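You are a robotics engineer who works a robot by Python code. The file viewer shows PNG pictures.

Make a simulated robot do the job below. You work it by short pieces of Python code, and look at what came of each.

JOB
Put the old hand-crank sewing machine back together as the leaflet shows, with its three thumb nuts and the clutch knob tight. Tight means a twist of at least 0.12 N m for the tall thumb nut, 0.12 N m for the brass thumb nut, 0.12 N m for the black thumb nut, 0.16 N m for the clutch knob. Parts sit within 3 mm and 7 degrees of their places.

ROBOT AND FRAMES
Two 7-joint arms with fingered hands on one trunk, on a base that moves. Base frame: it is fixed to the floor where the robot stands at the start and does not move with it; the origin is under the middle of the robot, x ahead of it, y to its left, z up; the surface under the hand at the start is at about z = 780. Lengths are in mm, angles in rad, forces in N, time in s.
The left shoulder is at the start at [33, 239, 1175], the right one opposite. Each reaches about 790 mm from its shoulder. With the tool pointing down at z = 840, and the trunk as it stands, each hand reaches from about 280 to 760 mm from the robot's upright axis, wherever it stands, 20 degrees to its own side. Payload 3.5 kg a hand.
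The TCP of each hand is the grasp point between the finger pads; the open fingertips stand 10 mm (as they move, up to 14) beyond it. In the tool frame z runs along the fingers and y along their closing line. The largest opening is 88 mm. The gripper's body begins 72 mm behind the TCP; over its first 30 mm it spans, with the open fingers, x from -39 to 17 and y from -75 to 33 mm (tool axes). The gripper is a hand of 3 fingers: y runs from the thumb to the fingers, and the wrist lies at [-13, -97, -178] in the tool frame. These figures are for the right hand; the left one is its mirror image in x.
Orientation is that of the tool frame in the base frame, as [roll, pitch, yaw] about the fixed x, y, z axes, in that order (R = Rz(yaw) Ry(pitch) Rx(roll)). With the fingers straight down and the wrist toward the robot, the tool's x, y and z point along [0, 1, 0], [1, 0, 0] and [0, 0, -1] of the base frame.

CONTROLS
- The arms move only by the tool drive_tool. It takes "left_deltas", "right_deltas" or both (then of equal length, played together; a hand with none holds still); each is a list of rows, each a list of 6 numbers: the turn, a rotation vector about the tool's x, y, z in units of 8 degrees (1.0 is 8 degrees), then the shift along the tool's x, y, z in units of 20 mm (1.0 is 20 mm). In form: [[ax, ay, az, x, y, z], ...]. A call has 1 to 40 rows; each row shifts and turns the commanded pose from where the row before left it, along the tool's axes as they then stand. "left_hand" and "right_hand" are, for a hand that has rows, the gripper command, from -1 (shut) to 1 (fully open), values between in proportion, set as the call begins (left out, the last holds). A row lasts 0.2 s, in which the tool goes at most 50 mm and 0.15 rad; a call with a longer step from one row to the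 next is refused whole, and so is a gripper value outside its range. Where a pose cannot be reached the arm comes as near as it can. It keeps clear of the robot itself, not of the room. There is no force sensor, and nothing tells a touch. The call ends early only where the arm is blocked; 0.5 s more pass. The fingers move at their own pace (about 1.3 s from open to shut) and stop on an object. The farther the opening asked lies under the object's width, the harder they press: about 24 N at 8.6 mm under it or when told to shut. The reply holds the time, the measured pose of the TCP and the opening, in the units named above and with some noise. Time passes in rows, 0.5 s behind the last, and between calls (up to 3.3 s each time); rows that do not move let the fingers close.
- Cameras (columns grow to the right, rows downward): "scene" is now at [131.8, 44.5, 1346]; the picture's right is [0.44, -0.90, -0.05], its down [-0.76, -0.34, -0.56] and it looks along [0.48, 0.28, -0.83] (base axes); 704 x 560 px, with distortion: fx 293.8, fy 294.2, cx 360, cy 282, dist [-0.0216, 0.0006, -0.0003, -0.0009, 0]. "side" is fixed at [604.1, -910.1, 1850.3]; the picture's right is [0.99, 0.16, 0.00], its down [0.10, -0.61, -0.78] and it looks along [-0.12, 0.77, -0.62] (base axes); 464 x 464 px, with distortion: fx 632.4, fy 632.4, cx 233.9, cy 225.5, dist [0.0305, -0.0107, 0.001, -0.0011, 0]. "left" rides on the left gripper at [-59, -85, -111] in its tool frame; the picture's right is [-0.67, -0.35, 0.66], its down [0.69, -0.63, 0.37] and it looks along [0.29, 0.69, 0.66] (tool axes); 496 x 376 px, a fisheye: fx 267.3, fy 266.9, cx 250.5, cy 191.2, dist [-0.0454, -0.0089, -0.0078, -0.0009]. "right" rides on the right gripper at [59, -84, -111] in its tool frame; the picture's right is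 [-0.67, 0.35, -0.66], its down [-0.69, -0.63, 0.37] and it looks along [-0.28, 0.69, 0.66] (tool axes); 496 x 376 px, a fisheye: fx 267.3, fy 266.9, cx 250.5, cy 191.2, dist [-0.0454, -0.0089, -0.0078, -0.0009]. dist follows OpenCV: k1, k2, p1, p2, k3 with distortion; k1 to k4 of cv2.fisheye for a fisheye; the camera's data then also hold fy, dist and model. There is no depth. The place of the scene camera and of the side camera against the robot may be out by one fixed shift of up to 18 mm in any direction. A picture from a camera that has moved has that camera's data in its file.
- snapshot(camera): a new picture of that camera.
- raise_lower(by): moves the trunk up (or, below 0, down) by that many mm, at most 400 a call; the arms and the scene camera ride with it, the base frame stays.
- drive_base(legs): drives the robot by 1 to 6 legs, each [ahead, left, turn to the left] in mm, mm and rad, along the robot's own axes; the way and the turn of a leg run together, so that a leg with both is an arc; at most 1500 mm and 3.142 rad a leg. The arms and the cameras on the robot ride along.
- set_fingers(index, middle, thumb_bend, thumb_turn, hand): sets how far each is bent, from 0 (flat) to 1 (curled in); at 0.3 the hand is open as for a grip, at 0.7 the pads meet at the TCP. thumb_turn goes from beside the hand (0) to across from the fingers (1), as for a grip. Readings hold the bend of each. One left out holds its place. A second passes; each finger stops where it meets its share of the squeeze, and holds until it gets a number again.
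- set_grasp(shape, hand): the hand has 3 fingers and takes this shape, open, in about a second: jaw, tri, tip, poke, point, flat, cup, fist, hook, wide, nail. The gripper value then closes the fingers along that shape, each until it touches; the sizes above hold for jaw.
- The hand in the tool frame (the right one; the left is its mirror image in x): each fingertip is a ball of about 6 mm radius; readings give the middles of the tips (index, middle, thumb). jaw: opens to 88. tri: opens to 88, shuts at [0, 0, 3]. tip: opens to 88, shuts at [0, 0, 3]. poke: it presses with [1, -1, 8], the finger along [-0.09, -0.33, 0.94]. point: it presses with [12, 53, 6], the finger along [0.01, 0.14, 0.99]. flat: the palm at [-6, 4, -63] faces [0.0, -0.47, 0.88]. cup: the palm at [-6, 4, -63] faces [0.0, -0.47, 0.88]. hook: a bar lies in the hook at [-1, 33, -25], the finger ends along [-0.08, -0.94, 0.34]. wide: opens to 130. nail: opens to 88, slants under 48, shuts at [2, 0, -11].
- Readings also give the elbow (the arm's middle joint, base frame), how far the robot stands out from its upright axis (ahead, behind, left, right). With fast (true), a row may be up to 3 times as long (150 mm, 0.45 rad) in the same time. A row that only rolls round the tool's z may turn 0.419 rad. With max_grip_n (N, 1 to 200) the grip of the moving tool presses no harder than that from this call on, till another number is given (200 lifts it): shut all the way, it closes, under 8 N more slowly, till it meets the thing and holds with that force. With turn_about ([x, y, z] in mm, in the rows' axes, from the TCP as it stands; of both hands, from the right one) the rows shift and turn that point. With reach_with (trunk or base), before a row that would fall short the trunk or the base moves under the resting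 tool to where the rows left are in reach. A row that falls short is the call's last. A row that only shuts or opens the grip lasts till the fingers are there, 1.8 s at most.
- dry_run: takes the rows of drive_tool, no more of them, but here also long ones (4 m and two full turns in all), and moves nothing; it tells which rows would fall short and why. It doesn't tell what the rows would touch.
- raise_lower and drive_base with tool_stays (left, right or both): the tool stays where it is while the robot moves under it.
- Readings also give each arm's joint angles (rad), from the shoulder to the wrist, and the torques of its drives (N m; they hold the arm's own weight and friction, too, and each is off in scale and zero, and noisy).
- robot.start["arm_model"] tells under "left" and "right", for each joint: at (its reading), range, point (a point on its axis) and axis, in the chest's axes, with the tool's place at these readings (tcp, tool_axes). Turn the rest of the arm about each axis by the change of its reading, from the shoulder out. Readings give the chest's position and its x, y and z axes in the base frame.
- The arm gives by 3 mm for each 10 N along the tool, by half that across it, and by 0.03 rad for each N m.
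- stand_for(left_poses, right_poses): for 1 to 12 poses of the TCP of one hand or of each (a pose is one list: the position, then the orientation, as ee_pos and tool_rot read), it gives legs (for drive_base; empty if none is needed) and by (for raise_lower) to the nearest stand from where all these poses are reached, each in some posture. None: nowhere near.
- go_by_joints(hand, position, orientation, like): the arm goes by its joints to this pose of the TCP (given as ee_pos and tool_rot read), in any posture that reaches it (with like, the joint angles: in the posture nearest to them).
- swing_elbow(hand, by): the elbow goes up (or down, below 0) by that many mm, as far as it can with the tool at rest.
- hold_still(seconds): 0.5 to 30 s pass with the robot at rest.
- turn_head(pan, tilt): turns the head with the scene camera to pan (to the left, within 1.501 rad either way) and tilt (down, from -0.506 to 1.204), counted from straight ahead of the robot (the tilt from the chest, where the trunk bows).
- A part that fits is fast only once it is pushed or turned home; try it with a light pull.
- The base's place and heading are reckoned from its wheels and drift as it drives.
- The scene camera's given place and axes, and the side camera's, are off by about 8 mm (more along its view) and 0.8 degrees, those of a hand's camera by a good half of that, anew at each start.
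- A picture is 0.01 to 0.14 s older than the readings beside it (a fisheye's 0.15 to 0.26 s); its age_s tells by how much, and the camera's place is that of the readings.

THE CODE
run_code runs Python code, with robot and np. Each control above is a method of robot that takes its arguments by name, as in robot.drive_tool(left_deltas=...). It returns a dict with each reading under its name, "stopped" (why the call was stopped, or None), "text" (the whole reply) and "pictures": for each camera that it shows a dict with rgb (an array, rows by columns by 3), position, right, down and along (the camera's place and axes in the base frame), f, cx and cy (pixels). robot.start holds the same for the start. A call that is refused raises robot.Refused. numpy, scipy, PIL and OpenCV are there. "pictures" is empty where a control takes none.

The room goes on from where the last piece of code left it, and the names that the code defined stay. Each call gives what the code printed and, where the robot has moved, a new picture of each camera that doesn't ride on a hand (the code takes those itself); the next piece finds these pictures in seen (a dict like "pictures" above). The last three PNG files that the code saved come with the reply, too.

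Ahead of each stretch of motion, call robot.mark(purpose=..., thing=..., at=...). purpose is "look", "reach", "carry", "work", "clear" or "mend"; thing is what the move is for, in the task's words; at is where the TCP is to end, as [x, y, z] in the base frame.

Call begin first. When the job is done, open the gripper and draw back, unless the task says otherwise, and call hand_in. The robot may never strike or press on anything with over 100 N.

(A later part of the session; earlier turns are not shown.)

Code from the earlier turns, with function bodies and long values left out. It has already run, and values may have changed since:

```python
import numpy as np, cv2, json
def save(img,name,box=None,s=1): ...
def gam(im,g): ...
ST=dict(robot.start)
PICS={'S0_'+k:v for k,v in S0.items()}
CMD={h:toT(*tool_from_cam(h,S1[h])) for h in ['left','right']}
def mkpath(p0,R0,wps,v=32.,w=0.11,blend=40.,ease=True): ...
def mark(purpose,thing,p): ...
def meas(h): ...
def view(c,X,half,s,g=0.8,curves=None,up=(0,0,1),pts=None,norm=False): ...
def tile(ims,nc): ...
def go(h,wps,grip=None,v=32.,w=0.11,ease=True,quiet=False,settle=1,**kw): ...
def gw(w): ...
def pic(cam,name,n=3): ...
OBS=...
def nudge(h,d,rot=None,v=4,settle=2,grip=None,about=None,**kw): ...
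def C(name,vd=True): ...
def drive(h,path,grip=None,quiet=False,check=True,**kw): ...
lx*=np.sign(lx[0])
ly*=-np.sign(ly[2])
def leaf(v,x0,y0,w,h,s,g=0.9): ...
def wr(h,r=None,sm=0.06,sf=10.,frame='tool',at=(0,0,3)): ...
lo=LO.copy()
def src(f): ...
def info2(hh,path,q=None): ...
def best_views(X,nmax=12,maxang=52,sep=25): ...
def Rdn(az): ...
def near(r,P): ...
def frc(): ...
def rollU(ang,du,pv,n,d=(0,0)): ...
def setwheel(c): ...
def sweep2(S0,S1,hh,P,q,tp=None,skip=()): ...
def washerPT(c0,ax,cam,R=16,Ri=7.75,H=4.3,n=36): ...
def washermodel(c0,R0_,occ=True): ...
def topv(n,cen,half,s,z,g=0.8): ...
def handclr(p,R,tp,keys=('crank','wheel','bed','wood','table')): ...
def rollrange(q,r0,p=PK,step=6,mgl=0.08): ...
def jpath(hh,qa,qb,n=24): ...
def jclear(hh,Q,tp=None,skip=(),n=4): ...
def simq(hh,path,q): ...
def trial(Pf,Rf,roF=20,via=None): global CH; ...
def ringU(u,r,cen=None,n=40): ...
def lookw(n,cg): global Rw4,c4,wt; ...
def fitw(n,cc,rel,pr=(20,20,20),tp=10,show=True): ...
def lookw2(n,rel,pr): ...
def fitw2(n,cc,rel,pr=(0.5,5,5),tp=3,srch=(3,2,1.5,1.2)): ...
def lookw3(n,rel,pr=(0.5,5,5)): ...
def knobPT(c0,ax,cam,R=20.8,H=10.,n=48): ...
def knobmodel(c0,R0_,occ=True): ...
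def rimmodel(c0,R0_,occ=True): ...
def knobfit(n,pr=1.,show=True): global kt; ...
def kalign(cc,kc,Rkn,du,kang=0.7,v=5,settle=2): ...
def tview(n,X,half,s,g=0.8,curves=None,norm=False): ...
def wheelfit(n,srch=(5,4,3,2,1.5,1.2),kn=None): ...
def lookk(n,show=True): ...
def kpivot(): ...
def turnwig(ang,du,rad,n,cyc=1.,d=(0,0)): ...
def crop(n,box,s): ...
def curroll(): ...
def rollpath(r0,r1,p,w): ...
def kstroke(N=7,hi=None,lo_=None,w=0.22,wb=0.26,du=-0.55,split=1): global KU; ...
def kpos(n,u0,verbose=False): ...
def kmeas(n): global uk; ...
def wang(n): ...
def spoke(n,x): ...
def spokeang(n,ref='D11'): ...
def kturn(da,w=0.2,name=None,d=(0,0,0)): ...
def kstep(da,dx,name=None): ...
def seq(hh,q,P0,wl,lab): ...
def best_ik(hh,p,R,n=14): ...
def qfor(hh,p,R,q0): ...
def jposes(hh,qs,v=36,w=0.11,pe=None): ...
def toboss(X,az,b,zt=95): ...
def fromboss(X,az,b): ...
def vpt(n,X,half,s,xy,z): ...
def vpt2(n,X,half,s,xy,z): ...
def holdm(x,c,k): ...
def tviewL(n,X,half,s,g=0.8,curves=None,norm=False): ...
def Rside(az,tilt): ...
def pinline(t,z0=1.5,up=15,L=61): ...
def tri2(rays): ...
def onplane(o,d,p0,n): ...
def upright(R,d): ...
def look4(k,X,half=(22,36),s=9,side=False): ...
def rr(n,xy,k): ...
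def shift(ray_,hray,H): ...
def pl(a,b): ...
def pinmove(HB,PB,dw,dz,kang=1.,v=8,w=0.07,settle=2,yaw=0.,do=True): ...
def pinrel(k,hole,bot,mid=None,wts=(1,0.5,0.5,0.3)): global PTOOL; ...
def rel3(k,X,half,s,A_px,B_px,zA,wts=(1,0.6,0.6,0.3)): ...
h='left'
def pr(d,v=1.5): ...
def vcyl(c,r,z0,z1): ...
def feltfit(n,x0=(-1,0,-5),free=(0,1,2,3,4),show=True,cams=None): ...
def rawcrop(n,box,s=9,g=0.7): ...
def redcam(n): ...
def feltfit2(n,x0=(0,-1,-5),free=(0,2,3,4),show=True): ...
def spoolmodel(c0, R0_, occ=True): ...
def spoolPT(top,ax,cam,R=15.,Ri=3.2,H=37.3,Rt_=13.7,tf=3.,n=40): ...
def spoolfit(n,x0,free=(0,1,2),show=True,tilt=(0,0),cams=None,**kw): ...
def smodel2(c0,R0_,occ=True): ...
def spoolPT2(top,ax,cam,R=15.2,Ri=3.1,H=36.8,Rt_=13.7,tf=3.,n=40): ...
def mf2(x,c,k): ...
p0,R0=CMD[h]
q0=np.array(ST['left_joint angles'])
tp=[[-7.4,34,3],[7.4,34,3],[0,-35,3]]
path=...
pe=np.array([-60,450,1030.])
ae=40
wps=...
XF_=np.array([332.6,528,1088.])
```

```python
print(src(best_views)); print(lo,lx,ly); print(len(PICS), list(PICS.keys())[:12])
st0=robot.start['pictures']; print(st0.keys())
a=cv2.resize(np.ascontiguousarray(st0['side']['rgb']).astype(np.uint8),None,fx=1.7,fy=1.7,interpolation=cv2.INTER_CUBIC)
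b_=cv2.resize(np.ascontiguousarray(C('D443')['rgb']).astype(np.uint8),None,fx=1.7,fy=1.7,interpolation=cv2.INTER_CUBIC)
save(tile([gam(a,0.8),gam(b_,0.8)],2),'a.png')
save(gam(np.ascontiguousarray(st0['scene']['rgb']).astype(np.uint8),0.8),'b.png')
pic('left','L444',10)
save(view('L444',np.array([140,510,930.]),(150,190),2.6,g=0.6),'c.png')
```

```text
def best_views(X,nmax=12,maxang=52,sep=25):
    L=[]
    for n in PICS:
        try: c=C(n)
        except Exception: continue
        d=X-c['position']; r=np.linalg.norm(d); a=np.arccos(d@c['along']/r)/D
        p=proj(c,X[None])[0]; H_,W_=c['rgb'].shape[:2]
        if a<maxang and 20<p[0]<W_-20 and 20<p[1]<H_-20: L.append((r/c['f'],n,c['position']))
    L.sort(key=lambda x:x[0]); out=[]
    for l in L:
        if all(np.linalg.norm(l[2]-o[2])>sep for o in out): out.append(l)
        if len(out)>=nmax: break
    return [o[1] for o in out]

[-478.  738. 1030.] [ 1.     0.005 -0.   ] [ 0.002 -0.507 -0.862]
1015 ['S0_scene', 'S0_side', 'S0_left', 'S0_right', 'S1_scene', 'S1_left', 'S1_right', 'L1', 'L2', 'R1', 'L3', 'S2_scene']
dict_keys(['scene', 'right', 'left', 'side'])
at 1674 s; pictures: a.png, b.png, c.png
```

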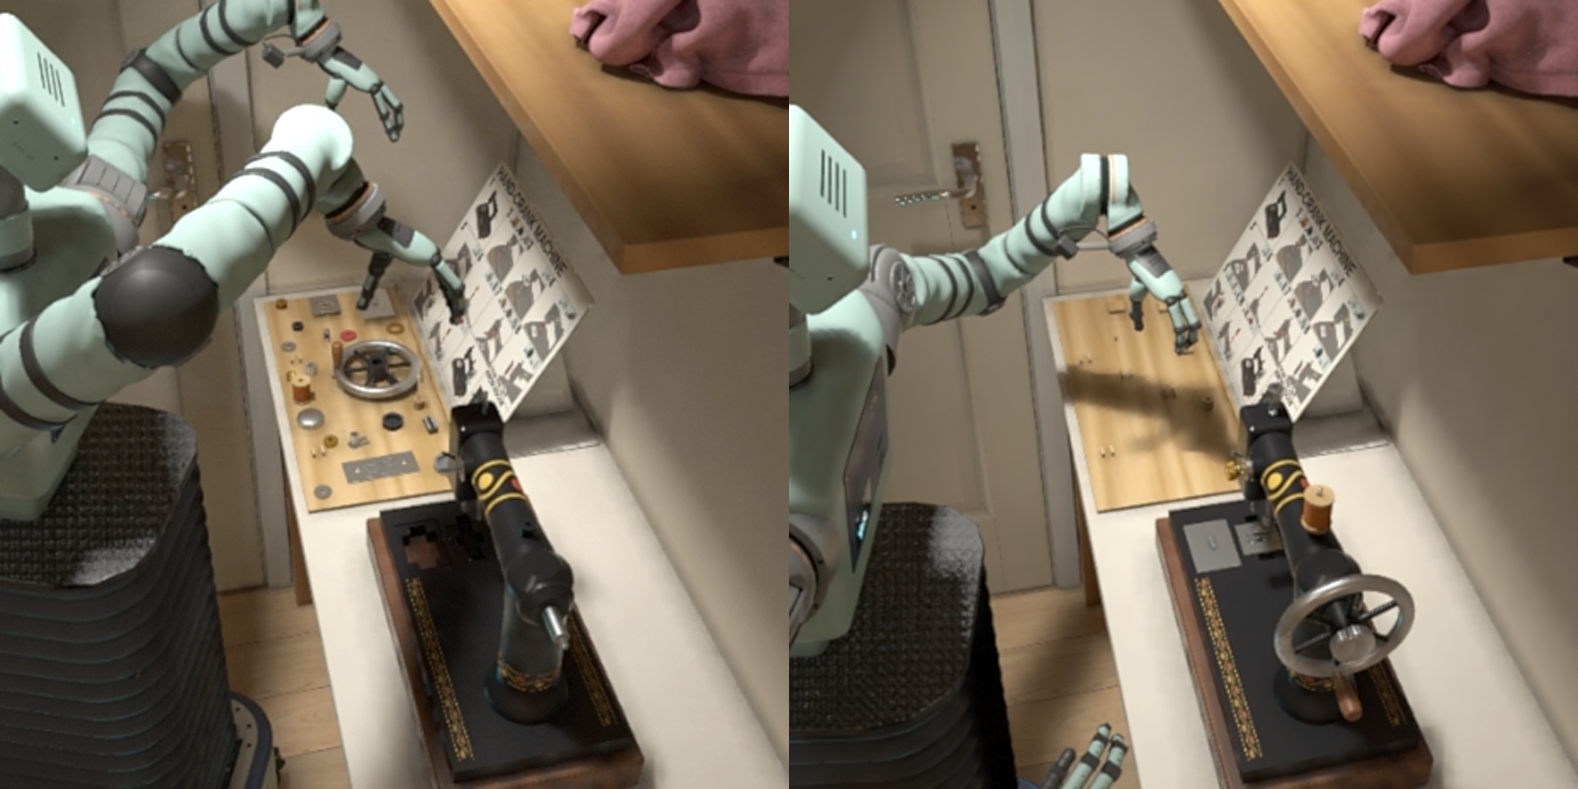

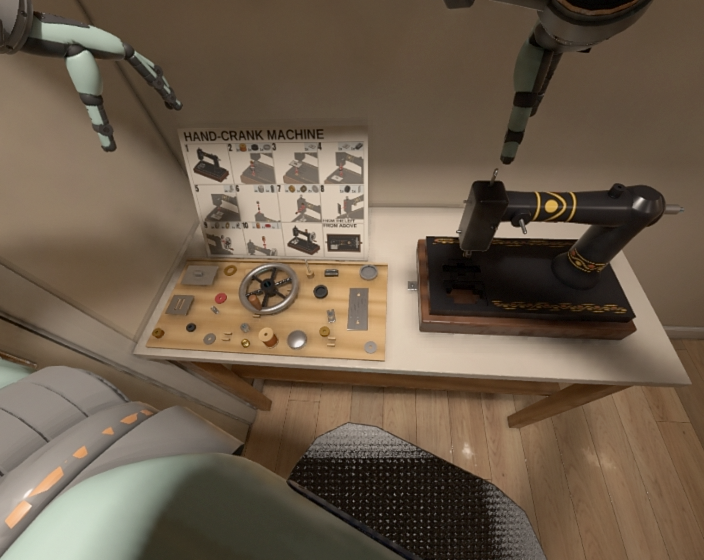

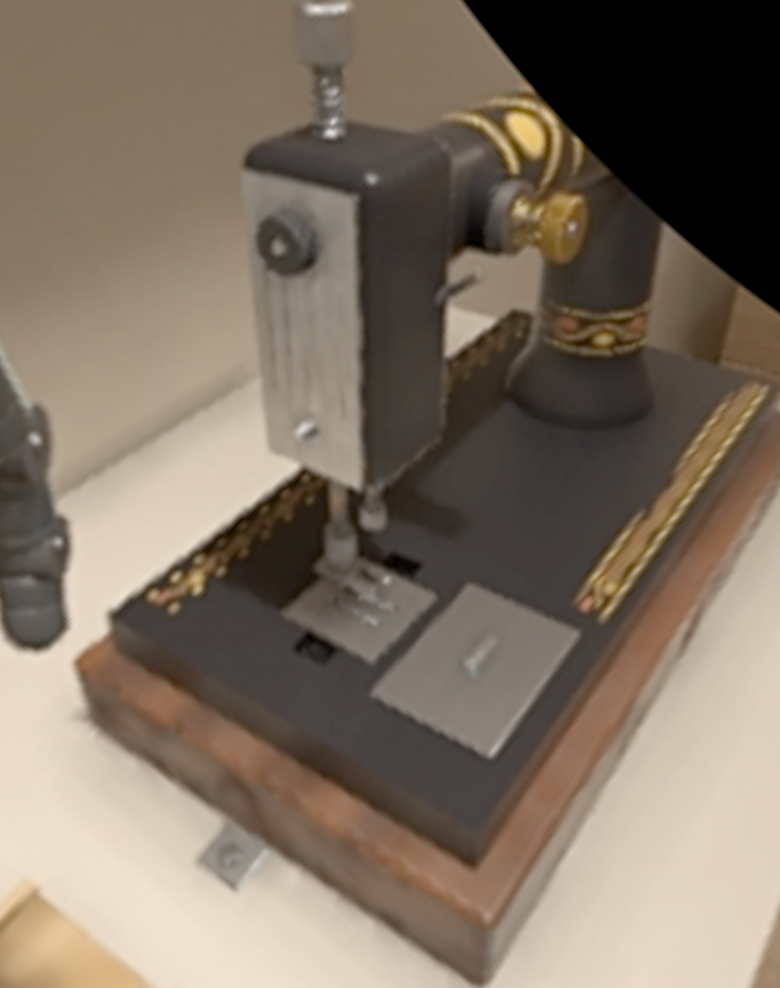

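```python
Xp=lo+lx*265+ly*255
bv=best_views(Xp,nmax=10,maxang=50,sep=15); print(bv)
ims=[leaf(v,100,185,330,115,3.6,0.8) for v in bv[:3]]
save(tile(ims,1),'a.png')
```

```text
['L386', 'L387', 'L385', 'L391', 'L381', 'L49', 'R178', 'L50', 'R180', 'L427']
at 1674 s; pictures: a.png
```

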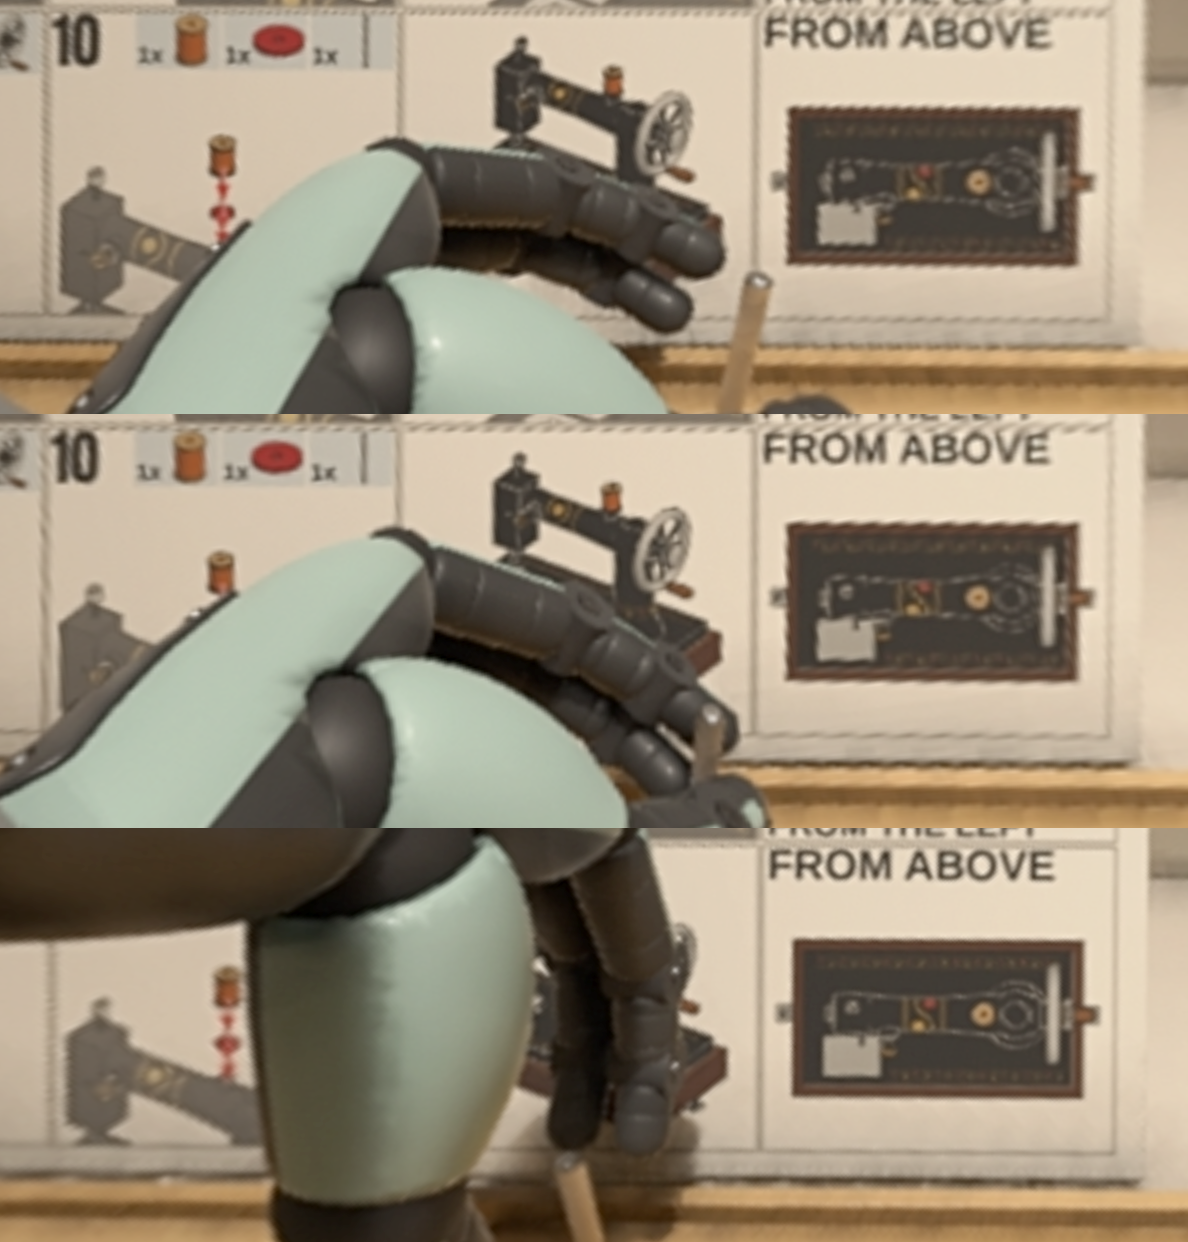

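```python
ims=[leaf(v,258,196,24,24,16,0.8) for v in ['L386','L387','L391','L381','L49','L50']]
save(tile(ims,3),'a.png')
pic('side','D445',12); pic('scene','S445',8)
XW=np.array([430,531,1020.])
save(tile([view('D445',XW,100,3.6,g=0.7),view('S445',np.array([290,520,980.]),(200,130),2.6,g=0.7)],2),'b.png')
print(ST['left_fingertips'], ST['right_fingertips'], meas('right')[0])
```

```text
[[-6.9, 34.9, 3.2], [7.0, 35.5, 3.8], [-0.2, -36.5, 2.0]] [[6.1, 31.6, 3.1], [-8.1, 31.7, 3.1], [-0.2, -34.0, 1.9]] [ 490.204  272.616 1000.5  ]
at 1674 s; pictures: a.png
```

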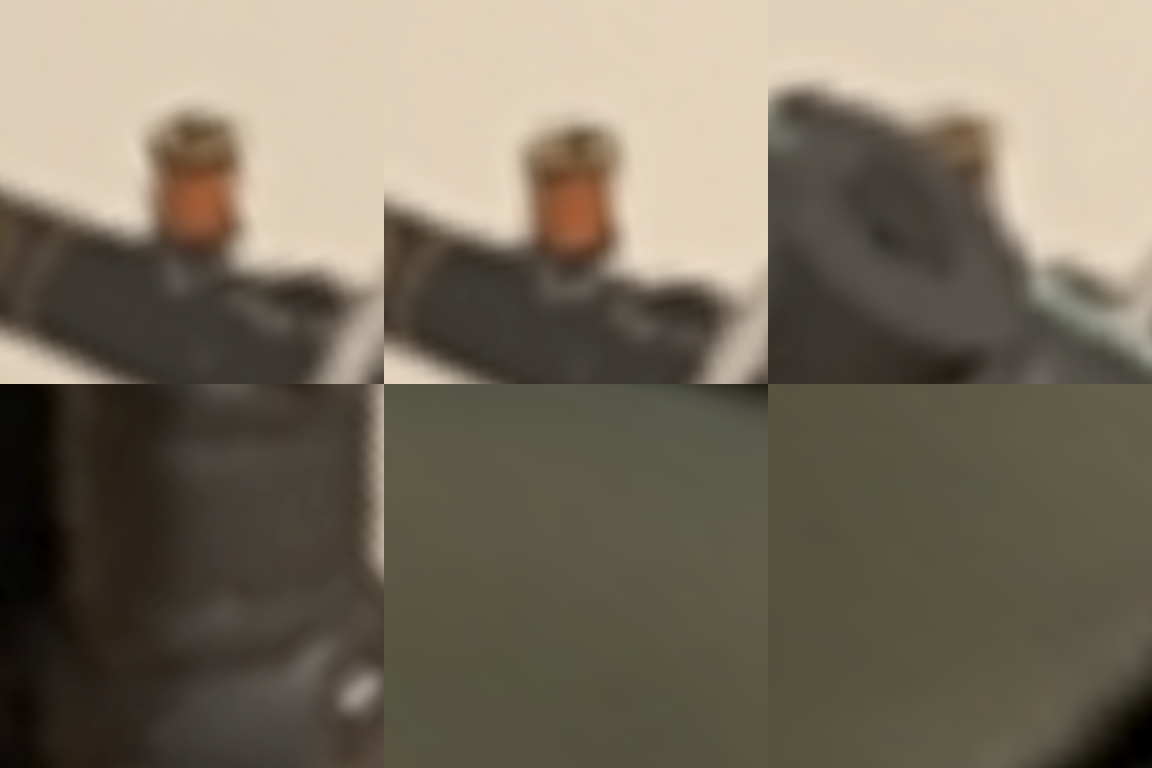

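```python
im1=view('D445',XW,100,3.4,g=0.7); im2=view('S445',np.array([290,520,980.]),(210,140),2.5,g=0.7)
save(im1,'d.png'); save(im2,'e.png')
```

```text
at 1674 s; pictures: d.png, e.png
```

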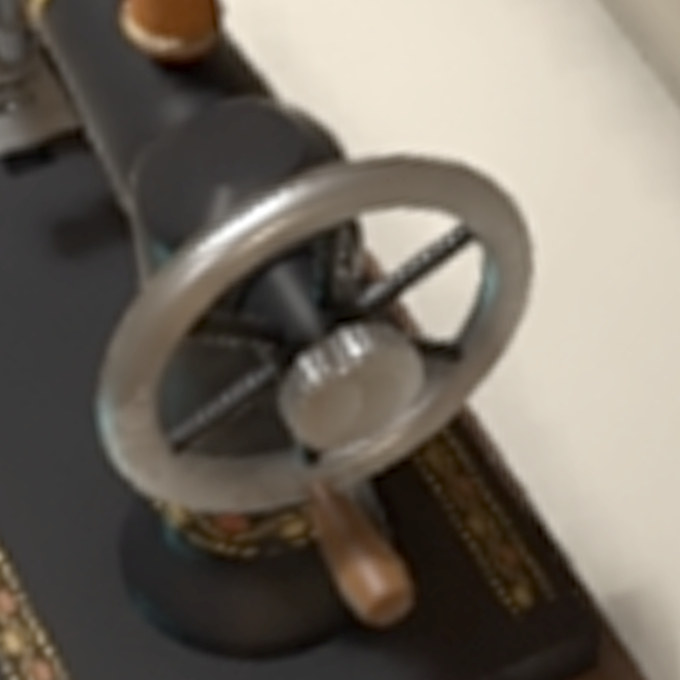

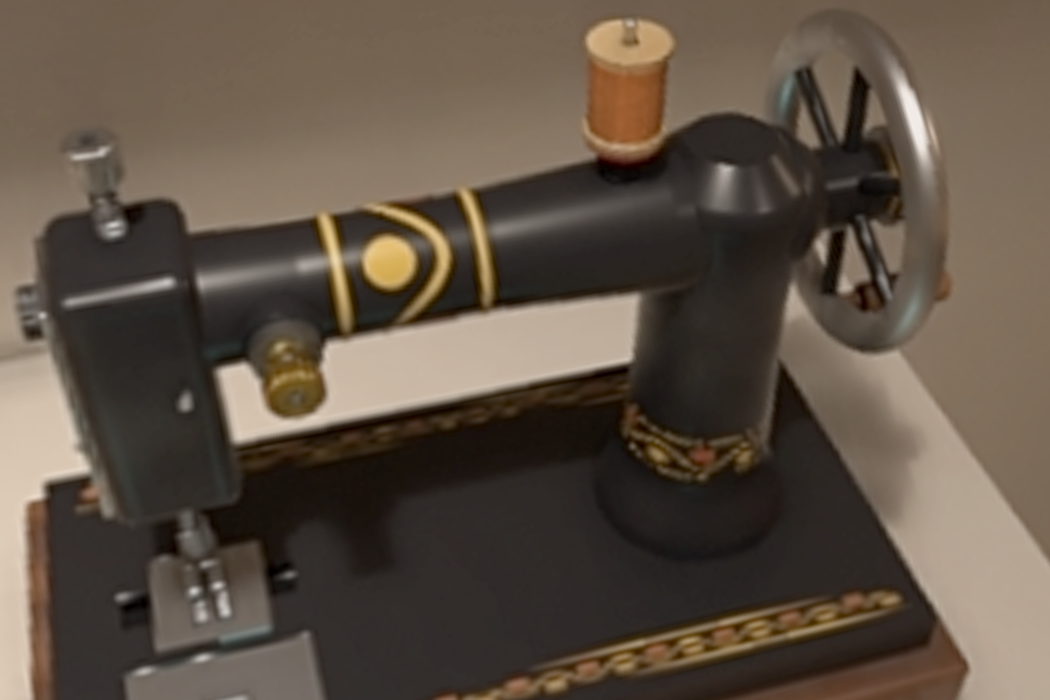

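Request:
hand_in()

```text
Handed in.
```

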